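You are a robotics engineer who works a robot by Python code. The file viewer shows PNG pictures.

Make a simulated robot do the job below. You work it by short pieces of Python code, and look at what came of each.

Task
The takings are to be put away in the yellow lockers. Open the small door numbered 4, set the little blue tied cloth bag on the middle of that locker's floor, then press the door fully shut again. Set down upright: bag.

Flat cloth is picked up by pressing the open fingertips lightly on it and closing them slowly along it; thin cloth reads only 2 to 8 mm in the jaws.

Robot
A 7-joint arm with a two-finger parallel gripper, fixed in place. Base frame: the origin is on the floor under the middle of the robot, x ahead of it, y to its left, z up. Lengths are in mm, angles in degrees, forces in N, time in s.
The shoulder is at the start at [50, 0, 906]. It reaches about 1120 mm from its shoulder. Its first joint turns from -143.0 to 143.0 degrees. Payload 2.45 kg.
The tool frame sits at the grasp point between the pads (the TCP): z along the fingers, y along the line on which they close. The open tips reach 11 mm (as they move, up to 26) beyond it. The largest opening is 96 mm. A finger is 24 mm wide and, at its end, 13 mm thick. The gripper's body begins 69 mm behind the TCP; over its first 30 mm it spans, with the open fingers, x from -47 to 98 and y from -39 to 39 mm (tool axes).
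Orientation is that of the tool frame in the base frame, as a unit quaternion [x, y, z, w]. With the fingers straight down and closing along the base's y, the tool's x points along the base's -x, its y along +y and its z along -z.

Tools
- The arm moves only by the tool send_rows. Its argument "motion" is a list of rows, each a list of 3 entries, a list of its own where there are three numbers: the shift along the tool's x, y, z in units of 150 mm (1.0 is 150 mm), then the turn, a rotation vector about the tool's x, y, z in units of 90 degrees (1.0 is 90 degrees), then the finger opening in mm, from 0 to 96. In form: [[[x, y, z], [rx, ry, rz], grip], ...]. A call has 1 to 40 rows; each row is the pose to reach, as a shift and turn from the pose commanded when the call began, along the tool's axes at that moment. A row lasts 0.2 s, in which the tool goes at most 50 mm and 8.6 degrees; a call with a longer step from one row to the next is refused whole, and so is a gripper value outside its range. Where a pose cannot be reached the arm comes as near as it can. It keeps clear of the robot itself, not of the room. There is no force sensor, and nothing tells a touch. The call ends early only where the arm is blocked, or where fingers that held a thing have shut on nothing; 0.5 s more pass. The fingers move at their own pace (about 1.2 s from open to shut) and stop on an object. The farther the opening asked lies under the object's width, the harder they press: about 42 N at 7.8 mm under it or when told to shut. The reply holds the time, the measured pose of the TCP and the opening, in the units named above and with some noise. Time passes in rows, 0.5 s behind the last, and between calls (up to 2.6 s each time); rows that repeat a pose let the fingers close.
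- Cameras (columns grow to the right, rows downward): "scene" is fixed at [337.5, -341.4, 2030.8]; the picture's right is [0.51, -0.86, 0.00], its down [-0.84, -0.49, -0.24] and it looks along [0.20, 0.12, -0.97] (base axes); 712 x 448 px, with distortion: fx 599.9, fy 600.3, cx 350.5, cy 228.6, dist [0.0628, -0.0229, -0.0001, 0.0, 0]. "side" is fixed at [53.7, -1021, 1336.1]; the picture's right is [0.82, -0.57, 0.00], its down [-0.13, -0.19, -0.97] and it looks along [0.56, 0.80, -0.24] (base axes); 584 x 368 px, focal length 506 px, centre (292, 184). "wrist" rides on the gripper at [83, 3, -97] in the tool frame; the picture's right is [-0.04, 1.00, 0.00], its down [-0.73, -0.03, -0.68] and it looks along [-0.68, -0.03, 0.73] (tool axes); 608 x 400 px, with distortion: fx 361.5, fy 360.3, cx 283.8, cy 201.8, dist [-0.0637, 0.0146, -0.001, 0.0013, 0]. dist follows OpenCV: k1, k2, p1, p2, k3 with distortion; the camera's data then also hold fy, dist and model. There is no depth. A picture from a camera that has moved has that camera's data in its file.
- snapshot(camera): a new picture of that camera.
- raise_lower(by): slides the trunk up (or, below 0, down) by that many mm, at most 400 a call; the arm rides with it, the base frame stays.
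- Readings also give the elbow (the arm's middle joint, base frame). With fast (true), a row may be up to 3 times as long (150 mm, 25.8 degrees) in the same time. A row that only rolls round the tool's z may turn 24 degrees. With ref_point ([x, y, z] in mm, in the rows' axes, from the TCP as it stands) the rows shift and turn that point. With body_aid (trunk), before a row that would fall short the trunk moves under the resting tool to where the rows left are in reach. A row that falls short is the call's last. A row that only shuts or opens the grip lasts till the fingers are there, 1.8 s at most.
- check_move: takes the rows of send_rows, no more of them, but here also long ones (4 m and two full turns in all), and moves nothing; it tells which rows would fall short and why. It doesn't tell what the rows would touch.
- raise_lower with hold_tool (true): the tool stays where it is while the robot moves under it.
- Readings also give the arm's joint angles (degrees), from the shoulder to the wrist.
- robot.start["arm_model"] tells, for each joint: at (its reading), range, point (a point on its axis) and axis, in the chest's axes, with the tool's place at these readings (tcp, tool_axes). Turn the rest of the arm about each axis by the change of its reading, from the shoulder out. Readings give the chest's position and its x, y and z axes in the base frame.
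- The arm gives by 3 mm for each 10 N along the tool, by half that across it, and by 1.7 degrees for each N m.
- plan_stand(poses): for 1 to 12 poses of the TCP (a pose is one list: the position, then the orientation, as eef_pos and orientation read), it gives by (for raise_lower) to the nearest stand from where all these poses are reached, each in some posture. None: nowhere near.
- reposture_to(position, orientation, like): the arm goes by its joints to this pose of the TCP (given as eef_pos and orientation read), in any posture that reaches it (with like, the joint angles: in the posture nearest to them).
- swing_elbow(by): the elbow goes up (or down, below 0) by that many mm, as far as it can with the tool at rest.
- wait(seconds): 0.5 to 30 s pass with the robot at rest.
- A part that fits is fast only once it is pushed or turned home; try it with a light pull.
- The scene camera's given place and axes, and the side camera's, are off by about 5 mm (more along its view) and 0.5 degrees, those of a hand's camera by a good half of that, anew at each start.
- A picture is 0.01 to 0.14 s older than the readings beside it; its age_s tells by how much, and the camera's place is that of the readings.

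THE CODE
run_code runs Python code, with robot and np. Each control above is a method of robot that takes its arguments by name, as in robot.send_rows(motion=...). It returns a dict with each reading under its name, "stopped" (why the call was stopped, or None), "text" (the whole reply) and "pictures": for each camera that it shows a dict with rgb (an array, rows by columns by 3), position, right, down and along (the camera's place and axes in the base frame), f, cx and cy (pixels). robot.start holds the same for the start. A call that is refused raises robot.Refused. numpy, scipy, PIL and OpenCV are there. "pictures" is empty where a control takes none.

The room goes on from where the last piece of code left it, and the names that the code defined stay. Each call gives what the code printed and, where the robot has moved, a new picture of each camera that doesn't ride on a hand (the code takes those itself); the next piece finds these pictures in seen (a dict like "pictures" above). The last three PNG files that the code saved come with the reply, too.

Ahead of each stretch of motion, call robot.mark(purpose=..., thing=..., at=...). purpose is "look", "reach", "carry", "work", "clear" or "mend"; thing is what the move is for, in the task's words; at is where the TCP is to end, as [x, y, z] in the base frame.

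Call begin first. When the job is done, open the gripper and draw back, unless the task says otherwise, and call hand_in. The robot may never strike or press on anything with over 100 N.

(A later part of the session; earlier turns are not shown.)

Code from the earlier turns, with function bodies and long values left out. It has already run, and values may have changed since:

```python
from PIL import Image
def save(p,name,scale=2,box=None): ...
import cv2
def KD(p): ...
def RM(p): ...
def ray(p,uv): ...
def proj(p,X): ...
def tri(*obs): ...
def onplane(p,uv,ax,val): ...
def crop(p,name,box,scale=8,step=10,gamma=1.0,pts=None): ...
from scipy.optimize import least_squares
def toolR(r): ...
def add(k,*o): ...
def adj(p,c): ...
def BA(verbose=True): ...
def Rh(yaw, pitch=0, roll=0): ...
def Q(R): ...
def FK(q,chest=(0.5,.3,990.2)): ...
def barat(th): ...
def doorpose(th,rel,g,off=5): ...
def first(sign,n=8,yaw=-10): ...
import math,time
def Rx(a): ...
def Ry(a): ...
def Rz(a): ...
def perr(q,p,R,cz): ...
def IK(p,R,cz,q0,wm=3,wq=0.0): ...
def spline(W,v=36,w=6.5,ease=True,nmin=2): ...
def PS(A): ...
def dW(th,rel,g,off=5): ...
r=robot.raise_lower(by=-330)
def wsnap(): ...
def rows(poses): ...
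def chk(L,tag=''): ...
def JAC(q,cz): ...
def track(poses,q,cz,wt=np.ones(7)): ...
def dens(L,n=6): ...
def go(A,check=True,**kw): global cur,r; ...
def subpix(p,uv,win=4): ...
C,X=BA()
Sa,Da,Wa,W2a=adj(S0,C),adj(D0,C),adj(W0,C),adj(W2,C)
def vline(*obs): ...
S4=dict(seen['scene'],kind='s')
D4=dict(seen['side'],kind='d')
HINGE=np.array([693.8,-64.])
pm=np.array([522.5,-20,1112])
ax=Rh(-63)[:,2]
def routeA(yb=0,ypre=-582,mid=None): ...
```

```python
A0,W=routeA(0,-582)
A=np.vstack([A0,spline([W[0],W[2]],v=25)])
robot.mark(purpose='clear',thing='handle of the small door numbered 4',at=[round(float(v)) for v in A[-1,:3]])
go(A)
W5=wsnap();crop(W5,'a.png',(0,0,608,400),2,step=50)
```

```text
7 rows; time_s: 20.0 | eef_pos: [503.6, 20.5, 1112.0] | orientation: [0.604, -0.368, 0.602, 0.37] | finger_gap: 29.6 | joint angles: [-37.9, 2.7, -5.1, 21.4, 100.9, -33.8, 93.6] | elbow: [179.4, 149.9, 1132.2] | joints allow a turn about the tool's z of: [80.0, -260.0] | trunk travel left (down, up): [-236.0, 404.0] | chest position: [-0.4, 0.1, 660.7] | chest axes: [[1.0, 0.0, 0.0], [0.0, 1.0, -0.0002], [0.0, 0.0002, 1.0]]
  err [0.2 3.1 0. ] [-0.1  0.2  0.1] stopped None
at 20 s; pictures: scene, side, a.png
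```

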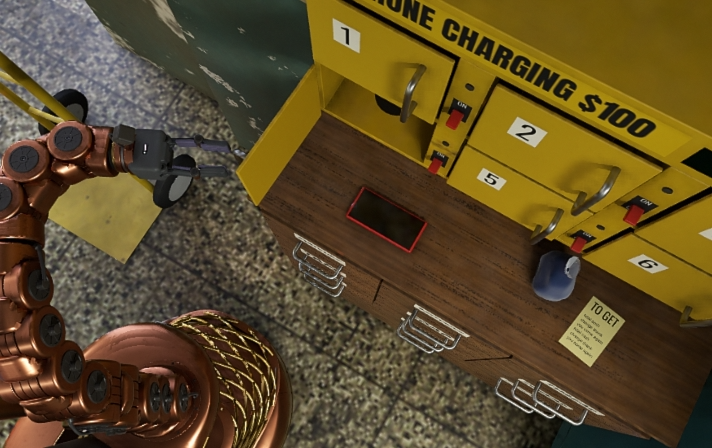

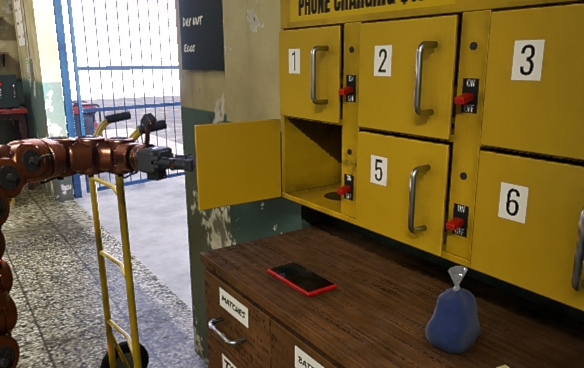

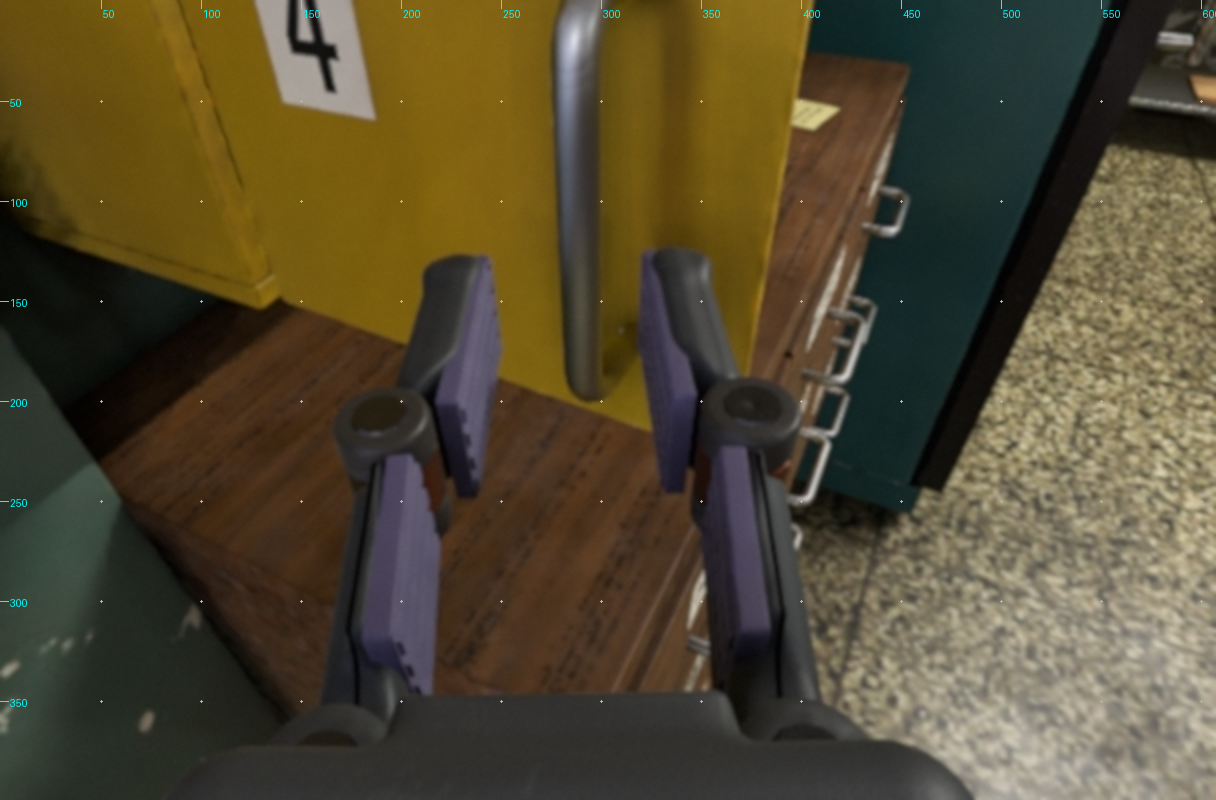

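```python
def foot(a):
    g=a[6]/2;tip=26 if g<28 else 26-15*(g-28)/20
    o=[(g,tip),(g+13,tip),(g+15,tip-30),(g+24,tip-42),(g+22,tip-52),(39,-69),(39,-120),(45,-160),(55,-211),(55,-270)]
    o=np.array(o,float);t=np.linspace(0,len(o)-1,80);o=np.c_[np.interp(t,range(len(o)),o[:,0]),np.interp(t,range(len(o)),o[:,1])]
    o=np.vstack([o,o*[-1,1]]);R=Rh(*a[3:6])
    return (a[:3]+np.outer(o[:,0],R[:,1])+np.outer(o[:,1],R[:,2]))[:,:2]
def doorpts(th):
    pts=[(x,y) for x in(696,702) for y in np.linspace(-64,-270.5,80)]+[(x,-234.7+d) for x in np.linspace(660,696,12) for d in(-5.5,5.5)]+[(660+5.5*math.cos(t),-234.7+5.5*math.sin(t)) for t in np.linspace(0,6.28,12)]
    return HINGE+(np.array(pts)-HINGE)@Rz(-th)[:2,:2].T
from scipy.spatial.distance import cdist
def clear(A,th): return np.array([cdist(foot(a),doorpts(th)).min() for a in np.array(A,float)]).round()
Wp=[cur,[468,18,1112,-64,0,0,30],[436,-35,1112,-65,0,0,30],[440,-110,1112,-65,0,0,30]]+W[6:]
A=spline(Wp,v=42,w=6.5);c=clear(A,92.5);print(c)
if c.min()>=10:
    robot.mark(purpose='reach',thing='little blue tied cloth bag',at=[668,-582,956])
    go(A)
    W6=wsnap();crop(W6,'a.png',(0,0,608,400),2,step=50,gamma=.7)
    S6=seen['scene']
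```

```text
[ 20.  33.  30.  16.  21.  34.  46.  58.  70.  86. 112. 146. 186. 233. 286. 335. 380. 416. 432. 441. 444.]
21 rows; time_s: 25.2 | eef_pos: [575.0, -579.9, 964.7] | orientation: [0.709, 0.001, 0.706, 0.0] | finger_gap: 95.0 | joint angles: [24.0, 19.2, 27.5, 2.0, 61.2, 26.6, 100.9] | elbow: [234.1, -368.4, 921.7] | joints allow a turn about the tool's z of: [80.0, -310.0] | trunk travel left (down, up): [-236.0, 404.0] | chest position: [-0.3, -0.1, 661.0] | chest axes: [[1.0, 0.0002, 0.0], [-0.0002, 1.0, 0.0001], [0.0, -0.0001, 1.0]]
  err [0.  2.1 2.7] [-0.1  0.2  0.1] stopped None
at 25 s; pictures: scene, side, a.png
```

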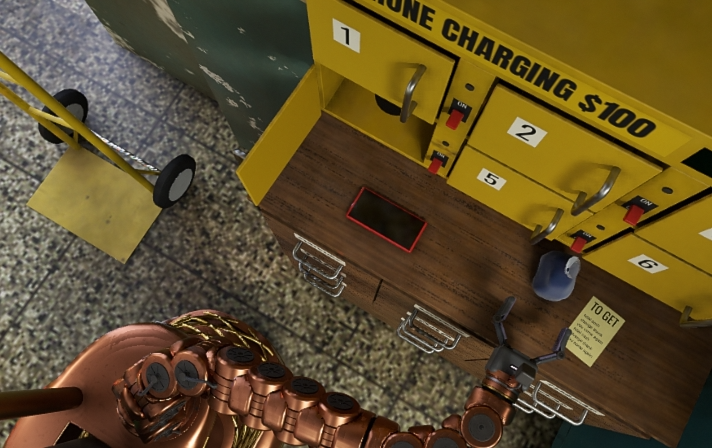

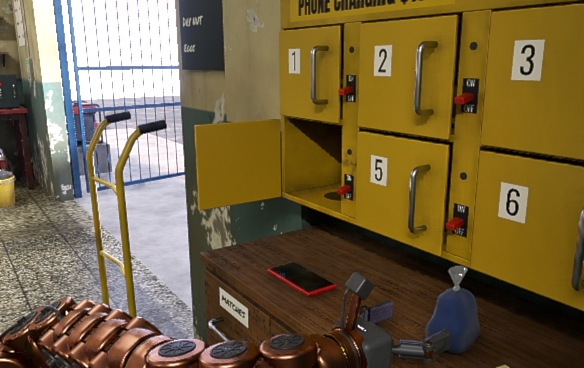

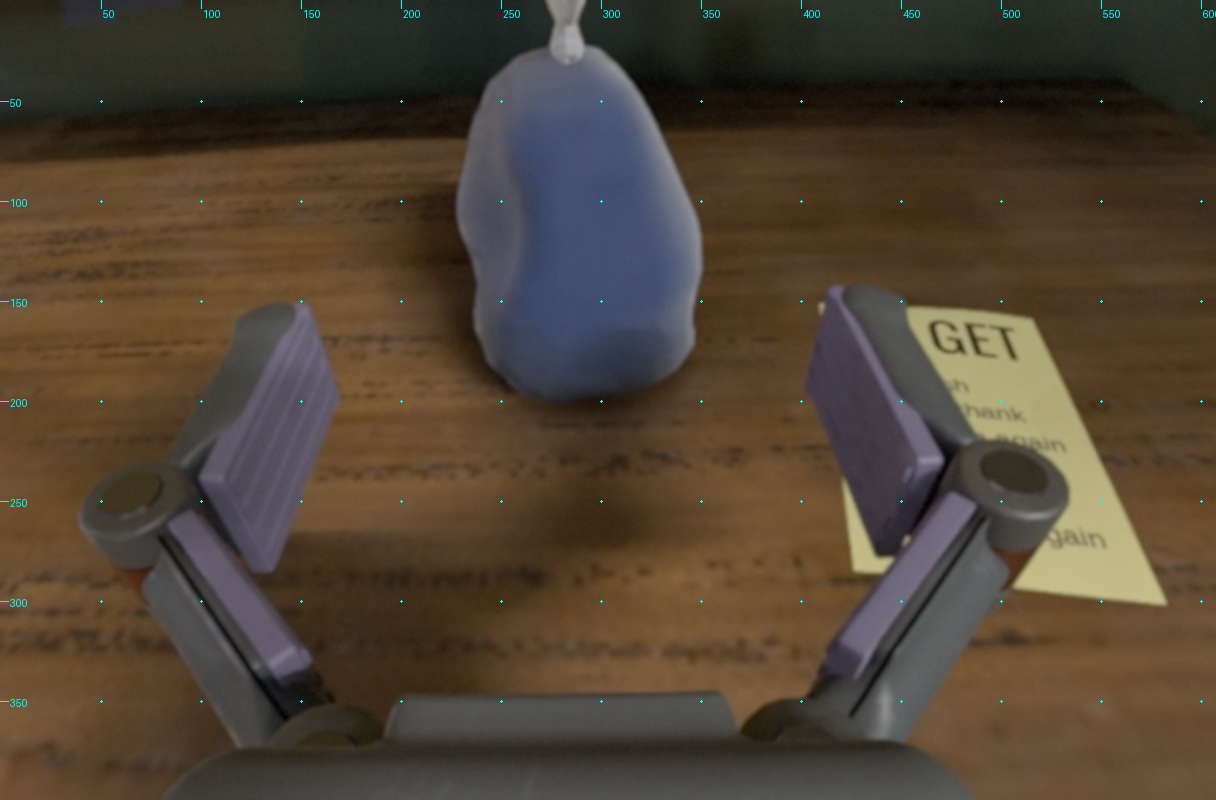

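```python
W6a=adj(W6,C)
print(tri((Sa,(567.4,269)),(Da,(456,284.5)),(W6a,(282.5,13))))
silS=[(531.3,284),(533,277),(537,268),(539,260),(541,255),(549,251),(555,249.7),(562,252),(570,255),(576,263),(576,277),(574,287),(571,294),(566,298.5),(557,301.3),(549,300.5),(540,297),(534,291)]
silD=[(452,287.3),(446,289),(441,292.5),(437,296.5),(435,305),(432.5,313),(428,320),(424.5,327),(424.3,333),(427,340),(432,346),(441,350.5),(450,353),(458,353.5),(466,350.5),(472,345),(477,338),(480,333),(480,325),(478,318),(477,306),(475,296.5),(470,291),(462,287.5)]
silW=[(274,23),(262,25),(250,34),(241,47),(235,66),(230,87),(227,104),(230,121),(235,136),(236,160),(239,175),(246,187),(260,197),(280,201),(300,199),(322,193),(337,184),(347,170),(347,150),(351,130),(349,112),(340,90),(329,62),(318,41),(307,28),(297,22)]
gx,gy=np.meshgrid(np.arange(610,740,1.),np.arange(-640,-520,1.),indexing='ij')
def inside(p,sil,Pts):
    m=np.zeros((1800,2900),np.uint8);cv2.fillPoly(m,[np.round(np.array(sil)*4).astype(np.int32)],1)
    u=np.round(proj(p,Pts)*4).astype(int);u[:,0]=u[:,0].clip(0,2899);u[:,1]=u[:,1].clip(0,1799);return m[u[:,1],u[:,0]]>0
tiles=[]
for z in(895,900,905,915,925,935,945,955,965,975,985,990):
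    Pts=np.c_[gx.ravel(),gy.ravel(),np.full(gx.size,z)]
    m=(inside(Sa,silS,Pts)&inside(Da,silD,Pts)&inside(W6a,silW,Pts)).reshape(gx.shape)
    if m.any():
        mm=m&(abs(gx-672)<8)
        print(z,'x',gx[m].min(),gx[m].max(),'y',gy[m].min(),gy[m].max(),'c',gx[m].mean().round(1),gy[m].mean().round(1),'mid y',(gy[mm].min(),gy[mm].max()) if mm.any() else None)
    t=np.ascontiguousarray((m[::-1,::-1]*200).astype(np.uint8));t[:,0]=90;t[0]=90;cv2.putText(t,str(z),(2,12),0,.4,255);tiles.append(t)
Image.fromarray(np.vstack([np.hstack(tiles[:6]),np.hstack(tiles[6:])])).resize((1440,520)).save('a.png')
print('paper',tri((Sa,(593.3,295.4)),(W6a,(408,151.5))),tri((Sa,(625.5,319)),(W6a,(516,159))),tri((Sa,(590.7,367)),(W6a,(583,302))),tri((Sa,(558,342)),(W6a,(425.5,285))))
```

```text
(array([ 672.7, -581.5,  996.5]), [array([-0.3, -0.2]), array([-0.2, -0.4]), array([1.9, 0.9])])
895 x 645.0 731.0 y -607.0 -551.0 c 685.9 -579.0 mid y (np.float64(-607.0), np.float64(-555.0))
900 x 639.0 730.0 y -612.0 -550.0 c 682.6 -580.5 mid y (np.float64(-612.0), np.float64(-554.0))
905 x 634.0 728.0 y -616.0 -549.0 c 679.6 -581.7 mid y (np.float64(-616.0), np.float64(-553.0))
915 x 626.0 725.0 y -619.0 -547.0 c 675.0 -582.9 mid y (np.float64(-619.0), np.float64(-550.0))
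925 x 624.0 722.0 y -621.0 -545.0 c 672.6 -582.8 mid y (np.float64(-621.0), np.float64(-547.0))
935 x 621.0 718.0 y -619.0 -544.0 c 670.7 -582.3 mid y (np.float64(-619.0), np.float64(-545.0))
945 x 618.0 715.0 y -616.0 -545.0 c 669.2 -582.4 mid y (np.float64(-616.0), np.float64(-545.0))
955 x 617.0 711.0 y -613.0 -548.0 c 667.9 -582.3 mid y (np.float64(-612.0), np.float64(-548.0))
965 x 616.0 708.0 y -610.0 -552.0 c 666.5 -582.1 mid y (np.float64(-607.0), np.float64(-552.0))
975 x 616.0 705.0 y -605.0 -556.0 c 664.6 -582.5 mid y (np.float64(-603.0), np.float64(-557.0))
985 x 615.0 692.0 y -601.0 -569.0 c 655.7 -586.0 mid y (np.float64(-598.0), np.float64(-569.0))
990 x 615.0 681.0 y -599.0 -575.0 c 648.4 -587.7 mid y (np.float64(-593.0), np.float64(-576.0))
paper (array([ 682.3, -664.7,  903. ]), [array([-0.7, -0.6]), array([ 2.4, -0.1])]) (array([ 673. , -735.4,  901.2]), [array([-0.2, -0.2]), array([0.8, 0.1])]) (array([ 562.8, -717.4,  900.3]), [array([-0.1, -0.9]), array([3.5, 2.4])]) (array([ 570.5, -644.3,  908.8]), [array([-0.8, -0.7]), array([4.3, 0.5])])
at 25 s; pictures: a.png
```

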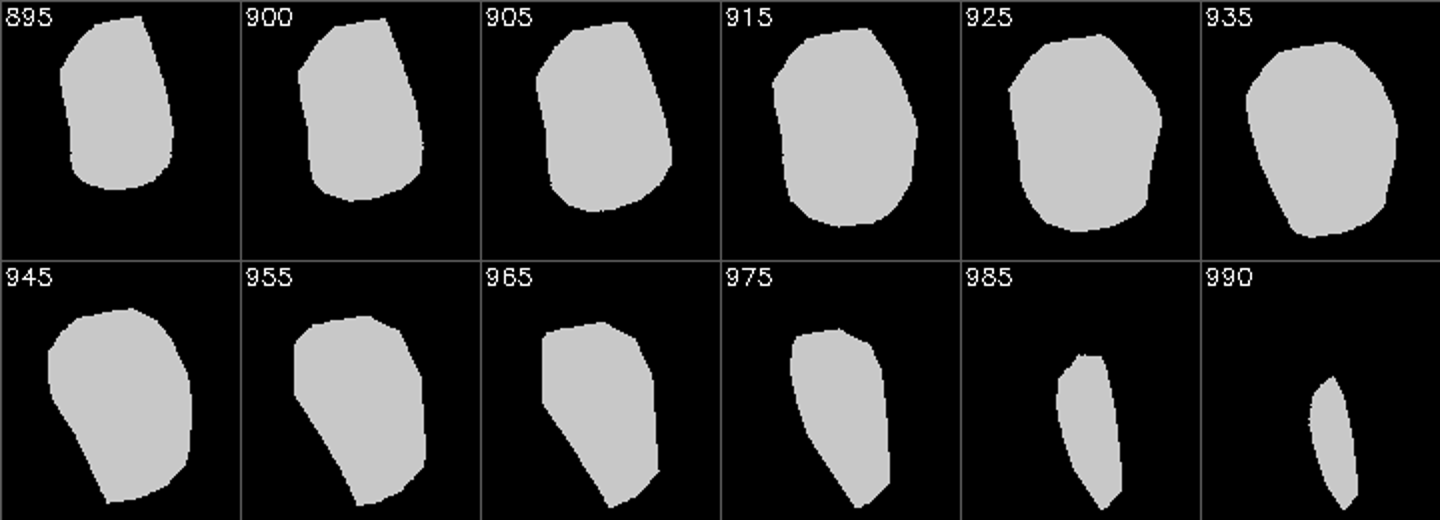

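```python
D6=seen['side'];Rt=toolR(r);pt=np.array(r['eef_pos'])
tp=[[110,-12,-107],[110,18,-107],[94,-12,-92],[94,-12,-123],[83,3,-97],[12,48,11],[12,-48,11],[-12,-48,11]]
crop(D6,'a.png',(310,255,490,368),7,gamma=.7,pts=proj(Da,pt+np.array(tp)@Rt.T))
for yb in(0,3):
    rest=[[664,-582,943,yb,8,0,96],[660,-582,958,yb,8,0,50],[590,-570,975,0,8,0,50],[590,-350,1070,0,8,0,50],[620,-172,1082,0,8,0,50],[784,-172,1071,0,8,0,50],[620,-180,1085,0,8,0,50],[510,-190,1112,-30,0,0,50],[445,-110,1112,-55,0,0,50],[445,0,1112,-65,0,0,50],[520,10,1112,-65,0,0,50]]
    chk(PS(rest),yb);print(track(dens(PS(rest)),r['joint angles'],661)[5::6].round().astype(int))
```

```text
0 11 every row is in reach
[[ 41  24  13  -1  66  24 115   0]
 [ 45  24  11  -2  66  24 118   0]
 [ 32  18  21   3  54  26 107   0]
 [ 29   4  17  18  40  13 105   0]
 [ 16  -1  11  24  46   5 110   0]
 [ 14   8   5  16  51   7 120   0]
 [ 17  -1  11  24  46   6 110   0]
 [ 14  -7  -1  30  63  -6 120   0]
 [ 40 -19 -36  25  92  19 172 198]
 [106 -24 -36  27 121  37 172 235]
 [132 -24 -10  27  87  31 172 269]]
3 11 would fall short: row 2 (row 2: the arm can't take that pose from this posture; short by 17.0 mm and 0.0 degrees; another posture of the arm reaches the last pose; with body_aid the robot looks for a place from which the rows are in reach)
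[[  58   25    2   -3   71   24  120    1]
 [  59   25    2   -4   70   25  123    6]
 [  58   31    7  -14   71   29  146    0]
 [  14   31   36  -17   87   32  172  106]
 [ -27   32   36  -17  109   33  172  417]
 [ -18   28   29  -17   39   29  166   27]
 [ -19   28   36  -17   95   36  172  369]
 [-141   37   36  -17  164  -39   28 1045]
 [-141   37   36  -17  164  -39   20  958]
 [-141   37   36  -17  164  -39   -1  861]
 [-141   37   36  -17  164  -39  -13  877]]
at 25 s; pictures: scene, side, a.png
```

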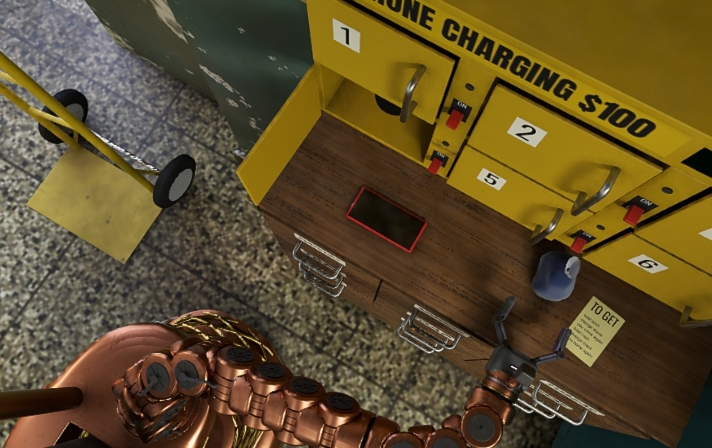

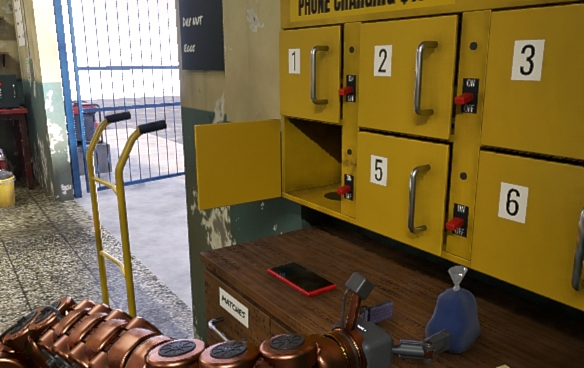

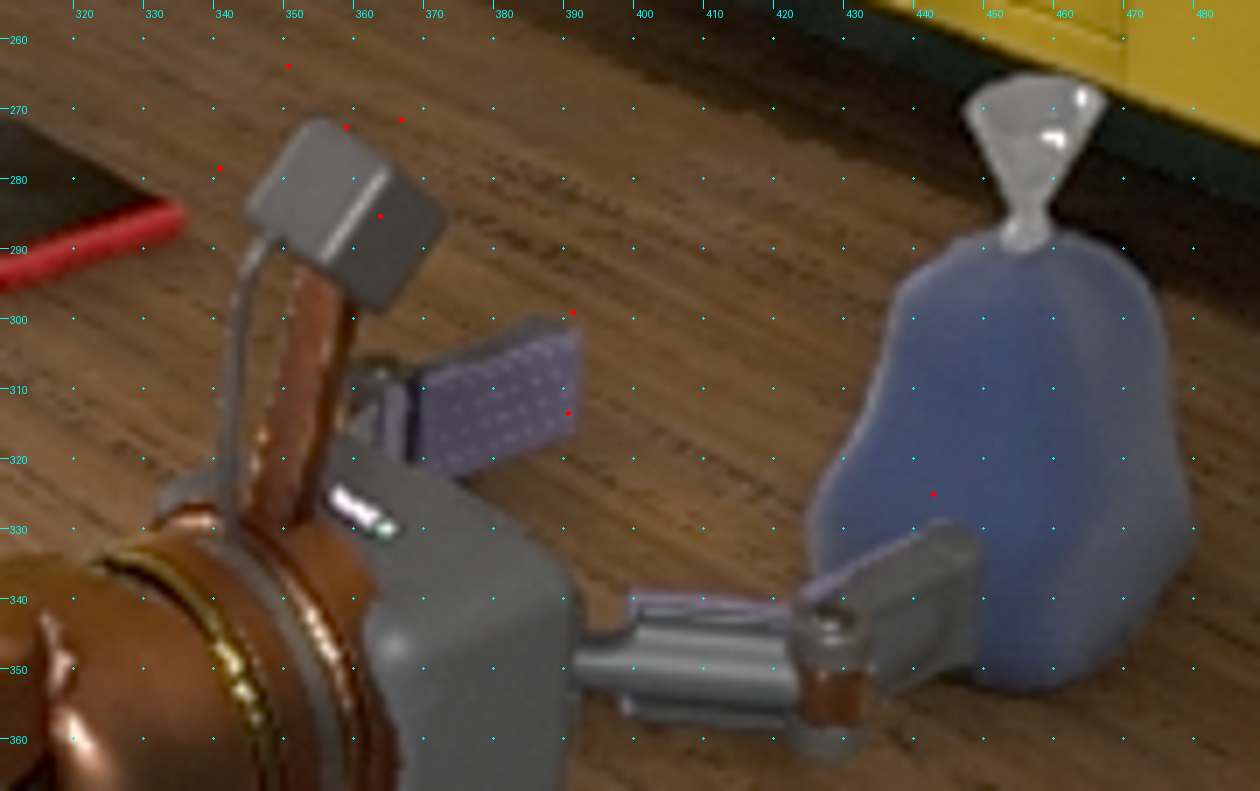

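```python
G=[664,-581.5,945,-1,7,0,96]
A=spline([cur,[620,-581.3,952,-.5,5,0,96],G],v=25)
A=np.vstack([A,G[:6]+[35]])
robot.mark(purpose='reach',thing='little blue tied cloth bag',at=G[:3])
go(A)
W7=wsnap();crop(W7,'a.png',(0,0,608,400),2,step=50,gamma=.7)
D7=robot.snapshot(camera='side')['pictures']['side'];crop(D7,'b.png',(360,245,520,368),7,gamma=.7)
S7=robot.snapshot(camera='scene')['pictures']['scene'];crop(S7,'c.png',(490,230,620,380),6,gamma=.7)
```

```text
8 rows; time_s: 28.3 | eef_pos: [663.7, -580.8, 946.9] | orientation: [0.75, -0.004, 0.661, 0.005] | finger_gap: 39.8 | joint angles: [38.0, 23.0, 14.5, -0.4, 64.7, 24.1, 113.1] | elbow: [298.5, -389.0, 912.4] | joints allow a turn about the tool's z of: [60.0, -300.0] | trunk travel left (down, up): [-236.0, 404.0] | chest position: [-0.5, -0.1, 661.0] | chest axes: [[1.0, -0.0001, 0.0002], [0.0001, 1.0, 0.0], [-0.0002, 0.0, 1.0]]
  err [-0.3  0.7  1.9] [-0.1  0.2  0.3] stopped None
at 29 s; pictures: scene, side, a.png, b.png, c.png
```

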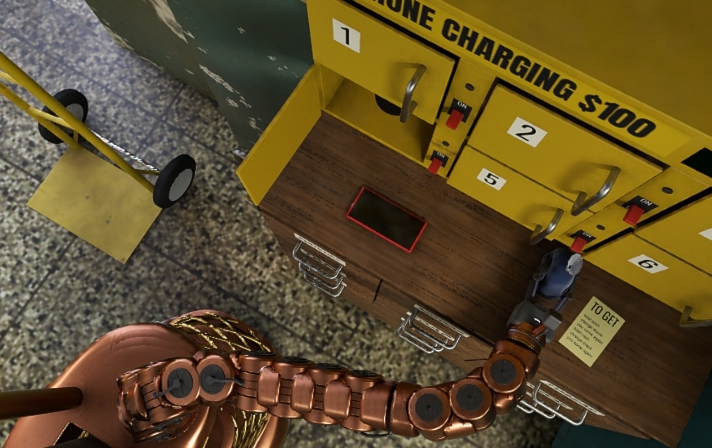

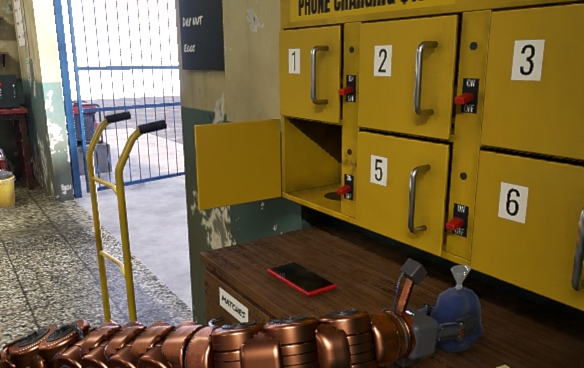

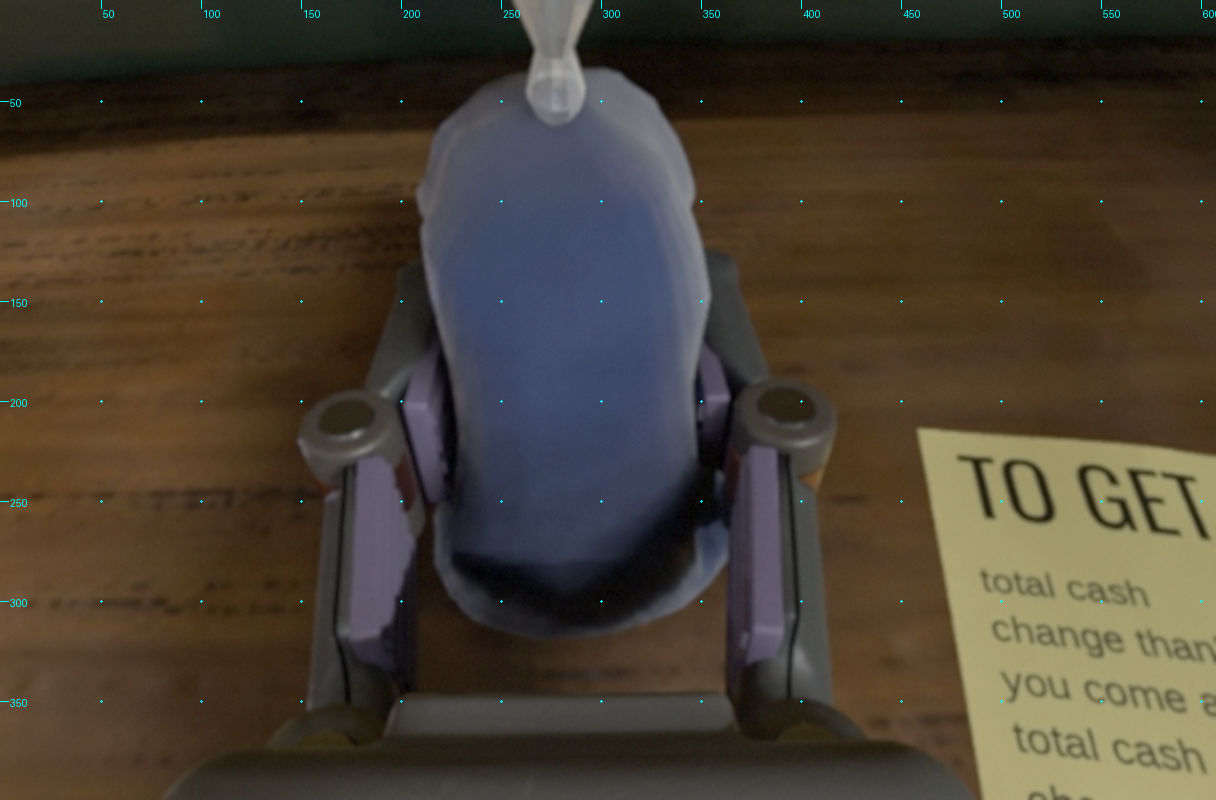

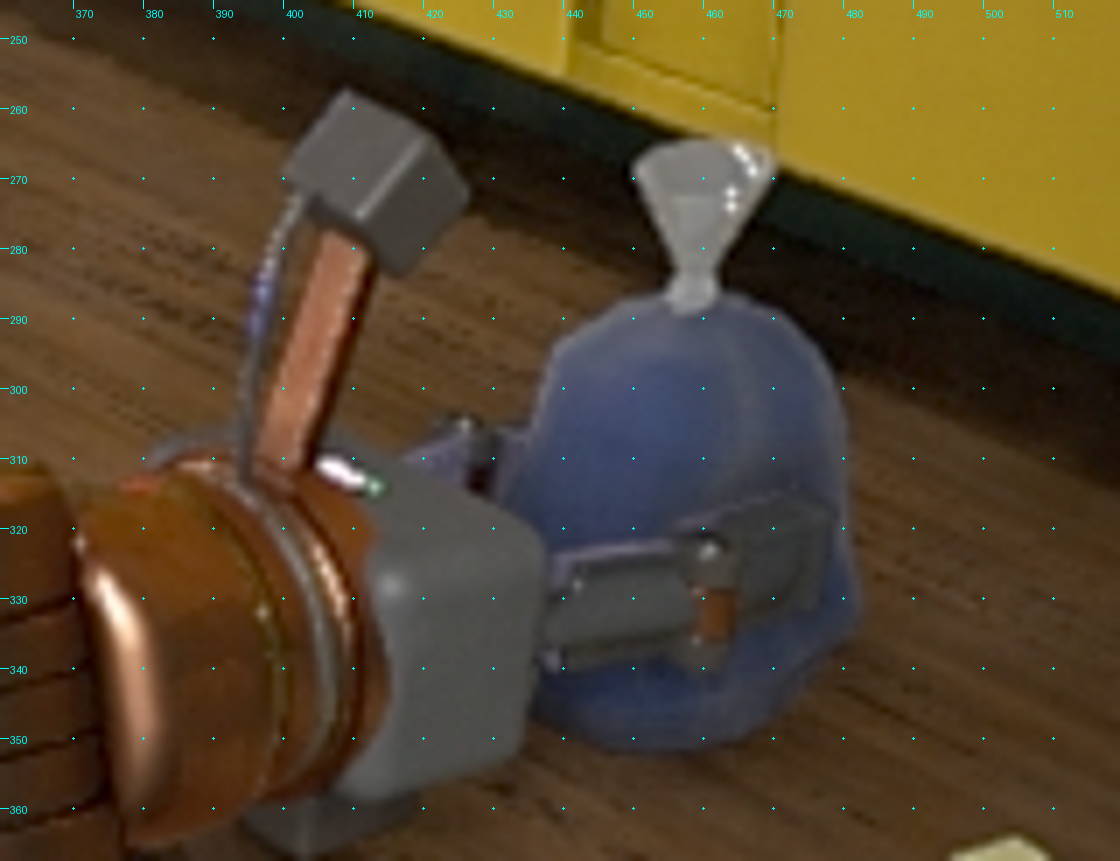

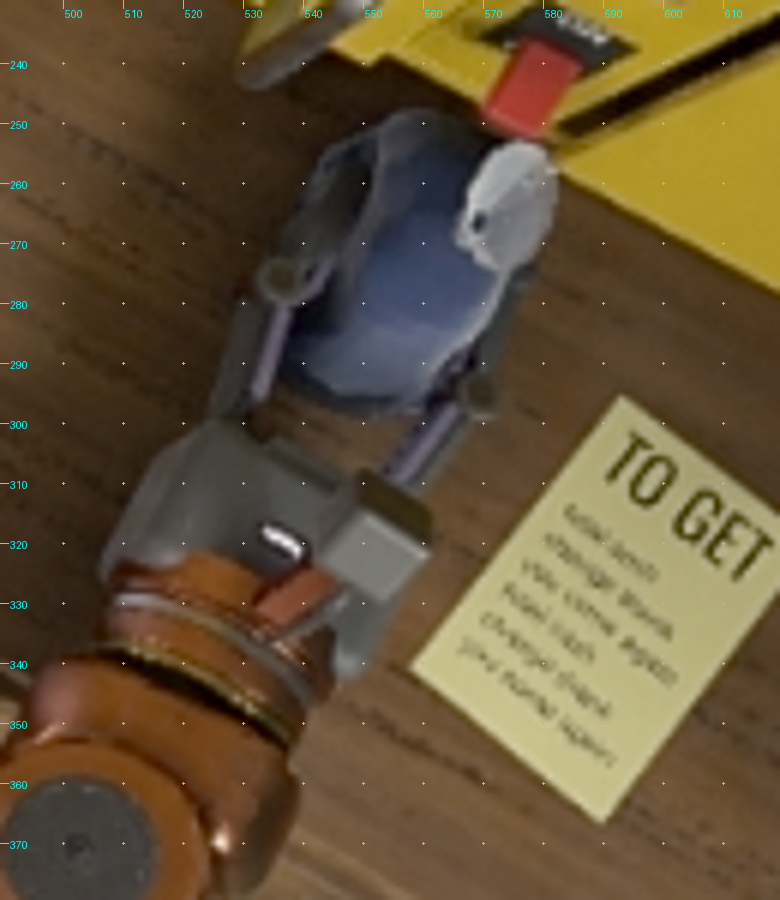

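```python
W7a=adj(W7,C);print('neck',tri((Sa,(569.3,266.3)),(Da,(458.8,283)),(W7a,(277.5,25))))
Wc=[cur,[656,-580,959,-1,7,0,35],[600,-560,982,-2,7,0,35],[579,-470,1028,-3,7,0,35],[582,-320,1082,-2,7,0,35],[615,-172,1092,0,7,0,35]]
rest=[[780,-172,1073,0,7,0,50],[620,-180,1085,0,7,0,50],[510,-190,1112,-35,0,0,50],[445,-110,1112,-58,0,0,50],[445,0,1112,-65,0,0,50],[520,10,1112,-65,0,0,50]]
x=robot.check_move(motion=rows(PS(Wc[1:]+rest)));print(x['text'])
A=spline(Wc,v=36);A=np.vstack([[663,-581.5,950,-1,7,0,35],A])
print(A[:5].round(1))
if 'every row' in x['text']:
    robot.mark(purpose='carry',thing='little blue tied cloth bag',at=[780,-172,1073])
    go(A)
    W8=wsnap();crop(W8,'a.png',(0,0,608,400),2,step=50,gamma=.7)
    D8=robot.snapshot(camera='side')['pictures']['side'];crop(D8,'b.png',(200,110,365,240),7,gamma=.7)
    S8=robot.snapshot(camera='scene')['pictures']['scene'];crop(S8,'c.png',(280,80,440,230),6,gamma=.7)
```

```text
neck (array([ 678.5, -582. ,  997.6]), [array([-0.2, -0.3]), array([-0.3, -0.4]), array([3.8, 1.9])])
every row is in reach
[[ 663.  -581.5  950.    -1.     7.     0.    35. ]
 [ 659.6 -580.8  954.3   -1.     7.     0.    35. ]
 [ 640.5 -576.5  967.3   -1.2    7.     0.    35. ]
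 [ 609.2 -566.3  976.8   -1.8    7.     0.    35. ]
 [ 591.5 -543.3  993.3   -2.3    7.     0.    35. ]]
18 rows; time_s: 32.8 | eef_pos: [615.4, -170.6, 1091.9] | orientation: [0.75, 0.002, 0.661, 0.002] | finger_gap: 38.2 | joint angles: [16.0, -1.2, 11.5, 23.9, 43.4, 5.0, 112.2] | elbow: [140.0, -119.1, 1134.1] | joints allow a turn about the tool's z of: [80.0, -360.0] | trunk travel left (down, up): [-236.0, 404.0] | chest position: [-0.3, -0.0, 660.7] | chest axes: [[1.0, 0.0, -0.0002], [0.0, 1.0, 0.0], [0.0002, 0.0, 1.0]]
  err [ 0.4  1.4 -0.1] [-0.3  0.2  0. ] stopped None
at 34 s; pictures: scene, side, a.png, b.png, c.png
```

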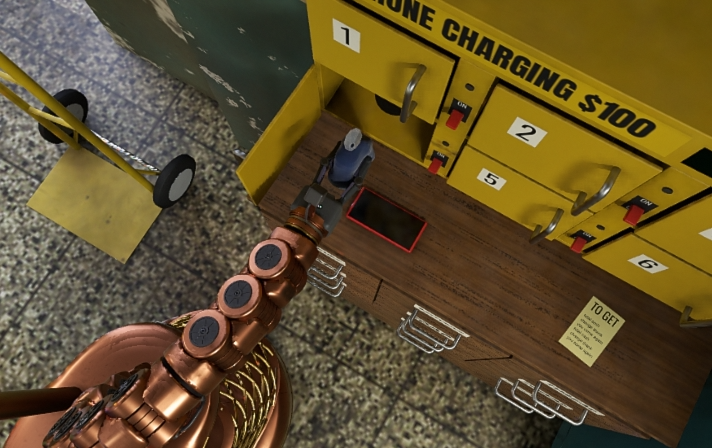

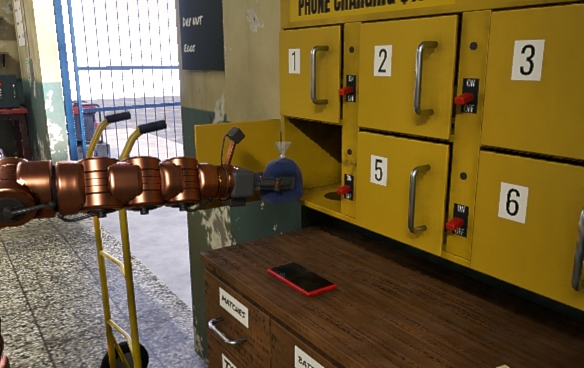

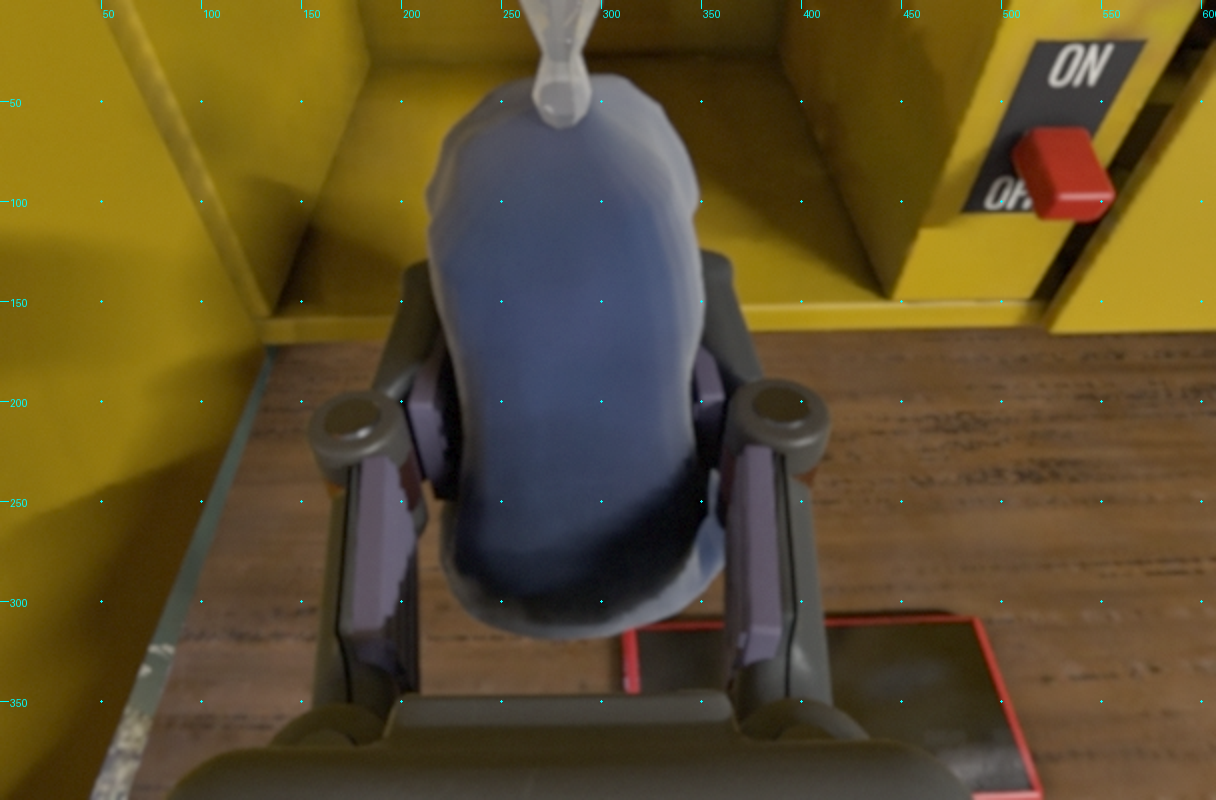

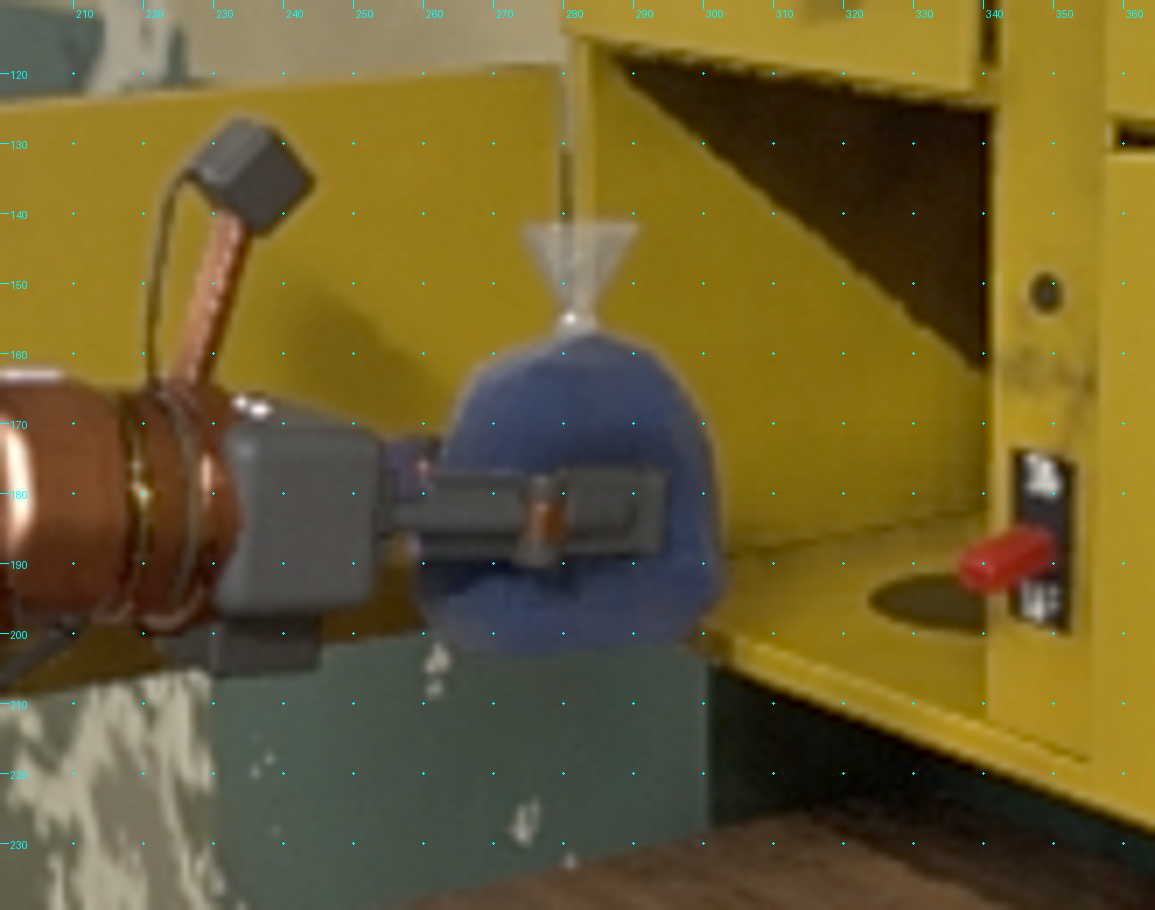

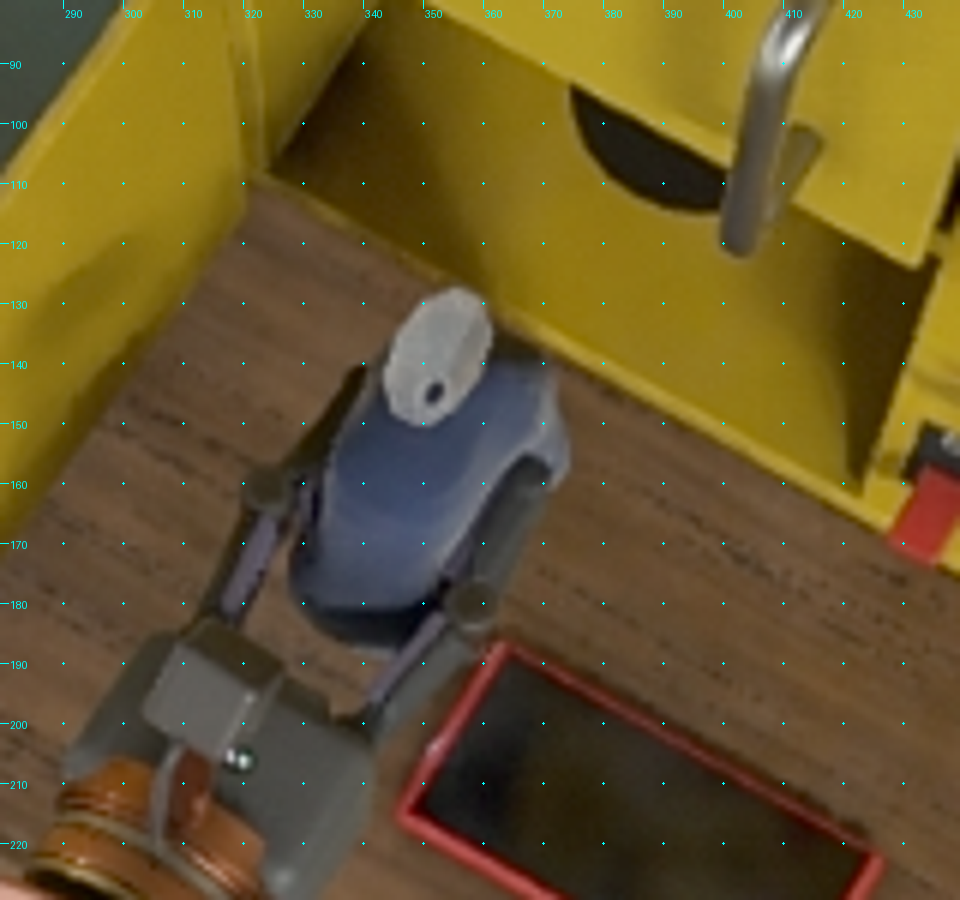

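```python
W8a=adj(W8,C)
print('FL',tri((Sa,(324.3,108)),(Da,(284.5,192.3)),(W8a,(135,158))));print('FR',tri((Sa,(423.3,162.2)),(Da,(340.5,212.2)),(W8a,(445,149))))
cs=np.array([onplane(W8a,u,2,1029) for u in[(135,158),(445,149),(186,31),(388,26)]]);print(cs,cs.mean(0))
print('neck',tri((Sa,(351.8,144.7)),(Da,(282.2,153.3)),(W8a,(280.5,27))))
print('cam top',tri((Sa,(312,202)),(Da,(235,126.8))),onplane(Da,(235,126.8),1,-175))
print('bag bottom',[onplane(Da,(280,203),1,y) for y in(-172,-190,-198)])
print('body bottom',[onplane(Da,(245,205.3),1,y) for y in(-185,-195)])
print('finger',tri((Sa,(357.5,180.5)),(Da,(277,175.5))))
```

```text
FL (array([ 705.6,  -70.4, 1028.4]), [array([0.1, 0.3]), array([-0. ,  0.2]), array([-0.9, -1.2])])
FR (array([ 704.8, -274. , 1030. ]), [array([-0.3,  0.4]), array([0.3, 0.1]), array([-0.4, -1. ])])
[[ 703.8  -71.8 1029. ]
 [ 704.9 -274.6 1029. ]
 [ 888.4  -72.9 1029. ]
 [ 884.7 -272.2 1029. ]] [ 795.45  -172.875 1029.   ]
neck (array([ 631.9, -171.5, 1144. ]), [array([0.4, 0.5]), array([-0. ,  0.3]), array([-3.4, -3.7])])
cam top (array([ 512.2, -180.6, 1209. ]), [array([ 3.4, -2.1]), array([-3.1,  0.3])]) [ 521.8 -175.  1208.3]
bag bottom [array([ 624.8, -172. , 1039.7]), array([ 612.7, -190. , 1045.8]), array([ 607.4, -198. , 1048.5])]
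body bottom [array([ 533. , -185. , 1053.4]), array([ 527.3, -195. , 1056.7])]
finger (array([ 596.7, -203.1, 1108.2]), [array([ 0.4, -0.2]), array([-0.4,  0.1])])
at 34 s; pictures: none, as the robot has not moved
```

```python
A=spline([cur,[700,-172,1089,0,7,0,35],[772,-172,1085,0,7,0,35]],v=32,ease=(True,False))
A=np.vstack([A,[779.5,-172,1081,0,7,0,35],[781,-172,1076,0,7,0,35],[781,-172,1072.5,0,7,0,35]])
robot.mark(purpose='carry',thing='little blue tied cloth bag',at=[781,-172,1072.5])
go(A)
W9=wsnap();crop(W9,'a.png',(0,0,608,400),2,step=50,gamma=.6)
D9=robot.snapshot(camera='side')['pictures']['side'];crop(D9,'b.png',(240,110,365,240),7,gamma=.6)
```

```text
9 rows; time_s: 36.1 | eef_pos: [781.1, -171.1, 1074.6] | orientation: [0.748, 0.001, 0.663, 0.0] | finger_gap: 38.2 | joint angles: [11.1, 7.7, 6.5, 15.9, 48.8, 6.4, 118.5] | elbow: [311.0, -113.7, 1099.5] | joints allow a turn about the tool's z of: [60.0, -330.0] | trunk travel left (down, up): [-236.0, 404.0] | chest position: [-0.4, -0.0, 660.8] | chest axes: [[1.0, 0.0, 0.0], [0.0, 1.0, -0.0001], [0.0, 0.0001, 1.0]]
  err [0.1 0.9 2.1] [-0.1 -0.1  0.1] stopped None
at 36 s; pictures: scene, side, a.png, b.png
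```

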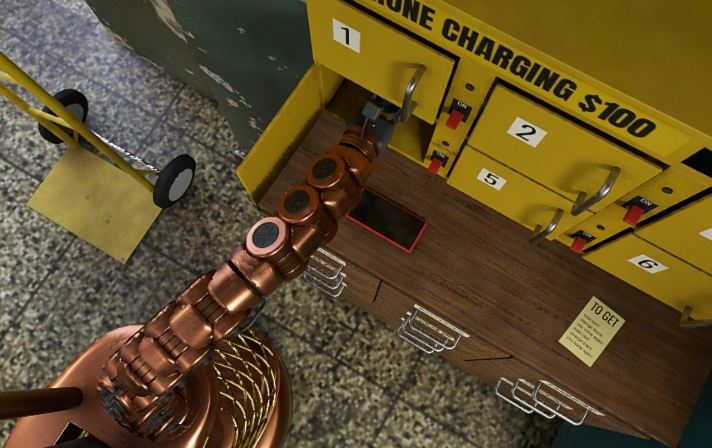

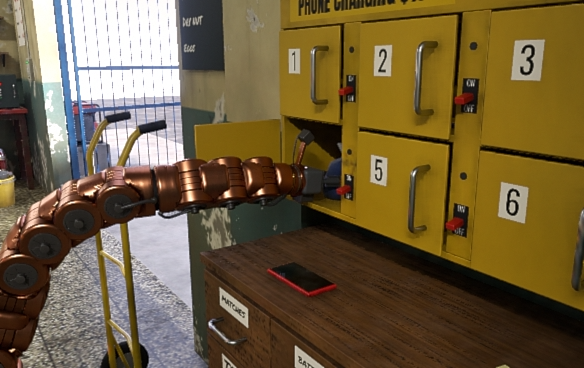

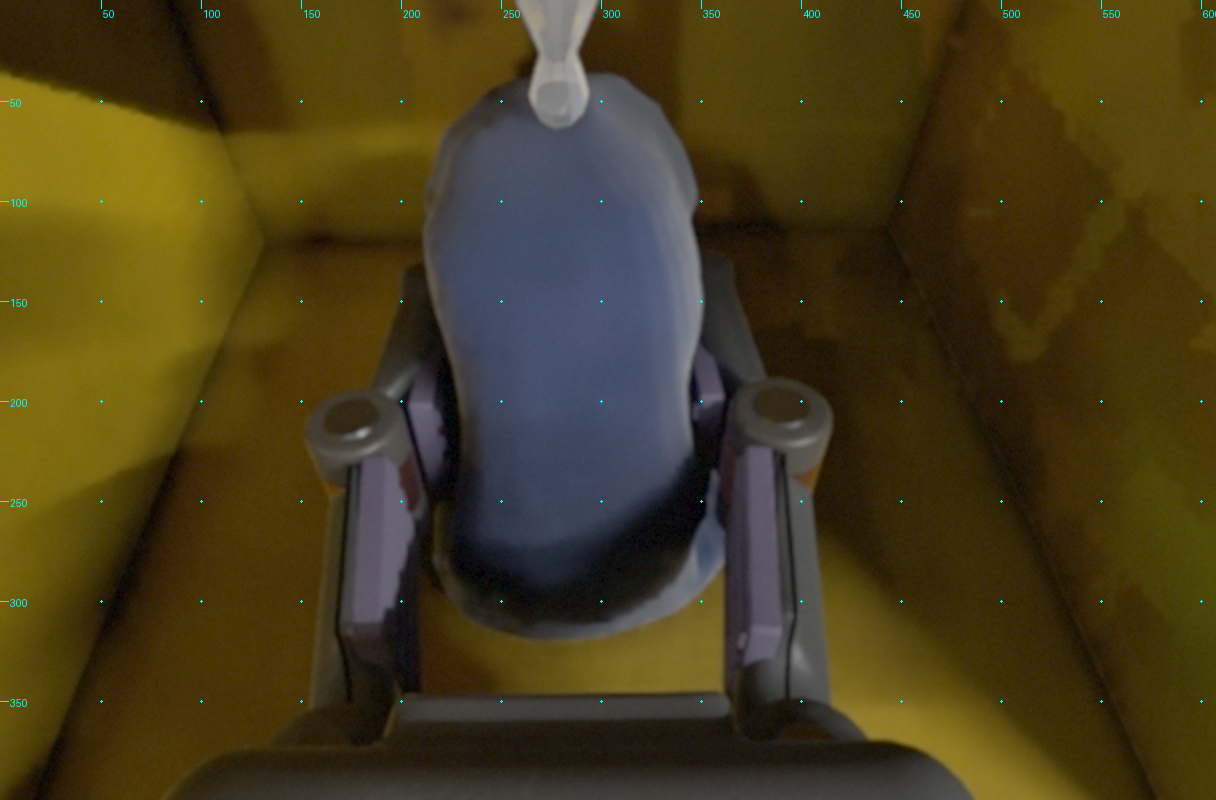

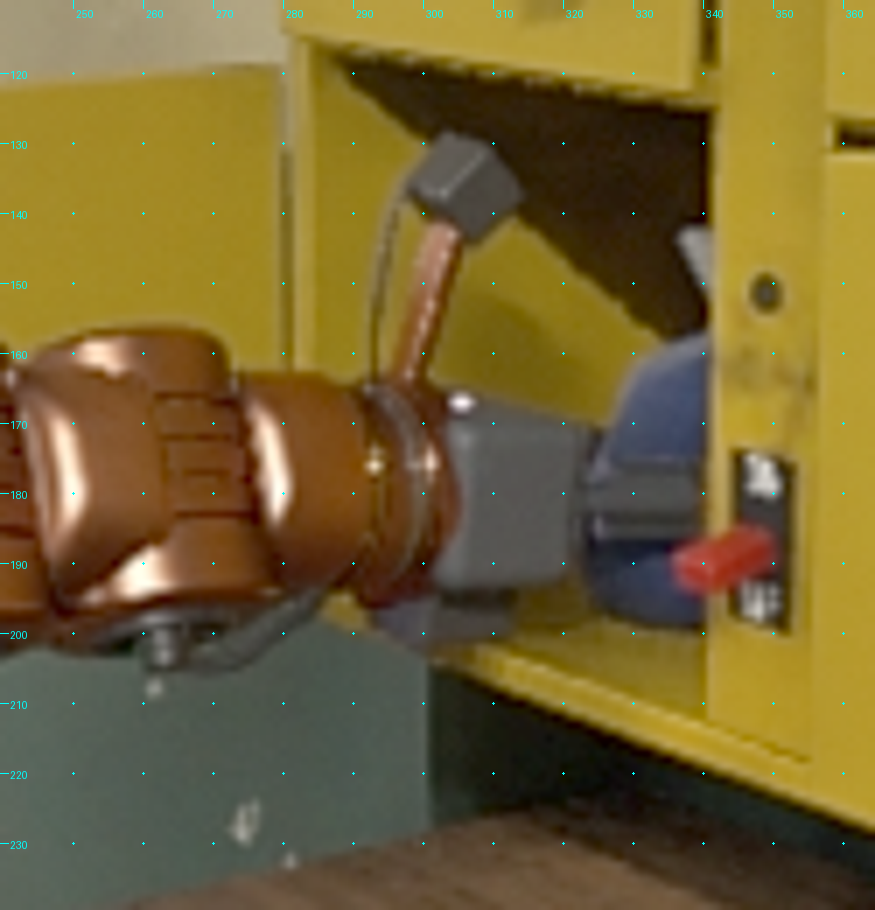

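```python
def pW(th,rel,gap=0.,g=10):
    f=HINGE+Rz(-th)[:2,:2]@(np.array([696.3,-175.])-HINGE);n=Rz(-th)[:,0];R=Rh(-th+rel)
    p=np.r_[f,1112]-25.7*R[:,2]-n*(gap+9*abs(math.sin(math.radians(rel))))
    return [*p,-th+rel,0,0,g]
OUT=[690,-172,1084,0,6,0,94]
Wd=[[620,-178,1092,-6,4,0,70],[510,-190,1108,-35,0,0,20],[446,-115,1112,-58,0,0,10],[446,-30,1112,-65,0,0,10],[480,22,1112,-67,0,0,10],[540,28,1112,-70,0,0,10],pW(92.5,20,22)]
Wpush=[pW(t,20*t/92.5) for t in(92.5,75,60,45,30,15,0)]
x=robot.check_move(motion=rows(PS([OUT]+Wd+Wpush+[pW(0,0,-6),pW(0,0,120)])));print(x['text'])
print(clear(spline([OUT]+Wd,v=38),92.5),[clear([pW(t,20*t/92.5)],t) for t in(92.5,45,0)])
print('bar clearance',[cdist(foot(np.array(pW(t,20*t/92.5))),doorpts(t)[160:]).min().round() for t in(92.5,45,0)])
c0=list(cur[:6])
A=np.vstack([c0+[94],spline([c0+[94],[760,-172,1078,0,7,0,94],OUT],v=28)])
robot.mark(purpose='clear',thing='little blue tied cloth bag',at=OUT[:3])
go(A)
W10=wsnap();W10a=adj(W10,C)
crop(W10,'a.png',(0,0,608,400),2,step=50,gamma=.6,pts=proj(W10a,[[794,-172,1029],[794,-172,1124.5]]))
D10=robot.snapshot(camera='side')['pictures']['side'];crop(D10,'b.png',(240,110,365,240),7,gamma=.6)
S10=robot.snapshot(camera='scene')['pictures']['scene'];crop(S10,'c.png',(310,60,450,190),7,gamma=.6)
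```

```text
every row is in reach
[33. 40. 50. 55. 53. 52. 51. 52. 47. 42. 38. 24. 14. 29. 31. 22. 17. 24. 23. 19.] [array([1.]), array([0.]), array([1.])]
bar clearance [np.float64(12.0), np.float64(19.0), np.float64(26.0)]
7 rows; time_s: 38.8 | eef_pos: [691.1, -168.9, 1084.6] | orientation: [0.744, 0.0, 0.668, 0.001] | finger_gap: 93.9 | joint angles: [9.7, 2.4, 11.2, 21.0, 46.3, 4.3, 110.5] | elbow: [213.2, -127.2, 1121.3] | joints allow a turn about the tool's z of: [80.0, -360.0] | trunk travel left (down, up): [-236.0, 404.0] | chest position: [-0.5, -0.0, 660.7] | chest axes: [[1.0, 0.0, 0.0001], [0.0, 1.0, 0.0], [-0.0001, 0.0, 1.0]]
  err [1.1 3.1 0.6] [-0.1  0.2 -0.1] stopped None
at 39 s; pictures: scene, side, a.png, b.png, c.png
```

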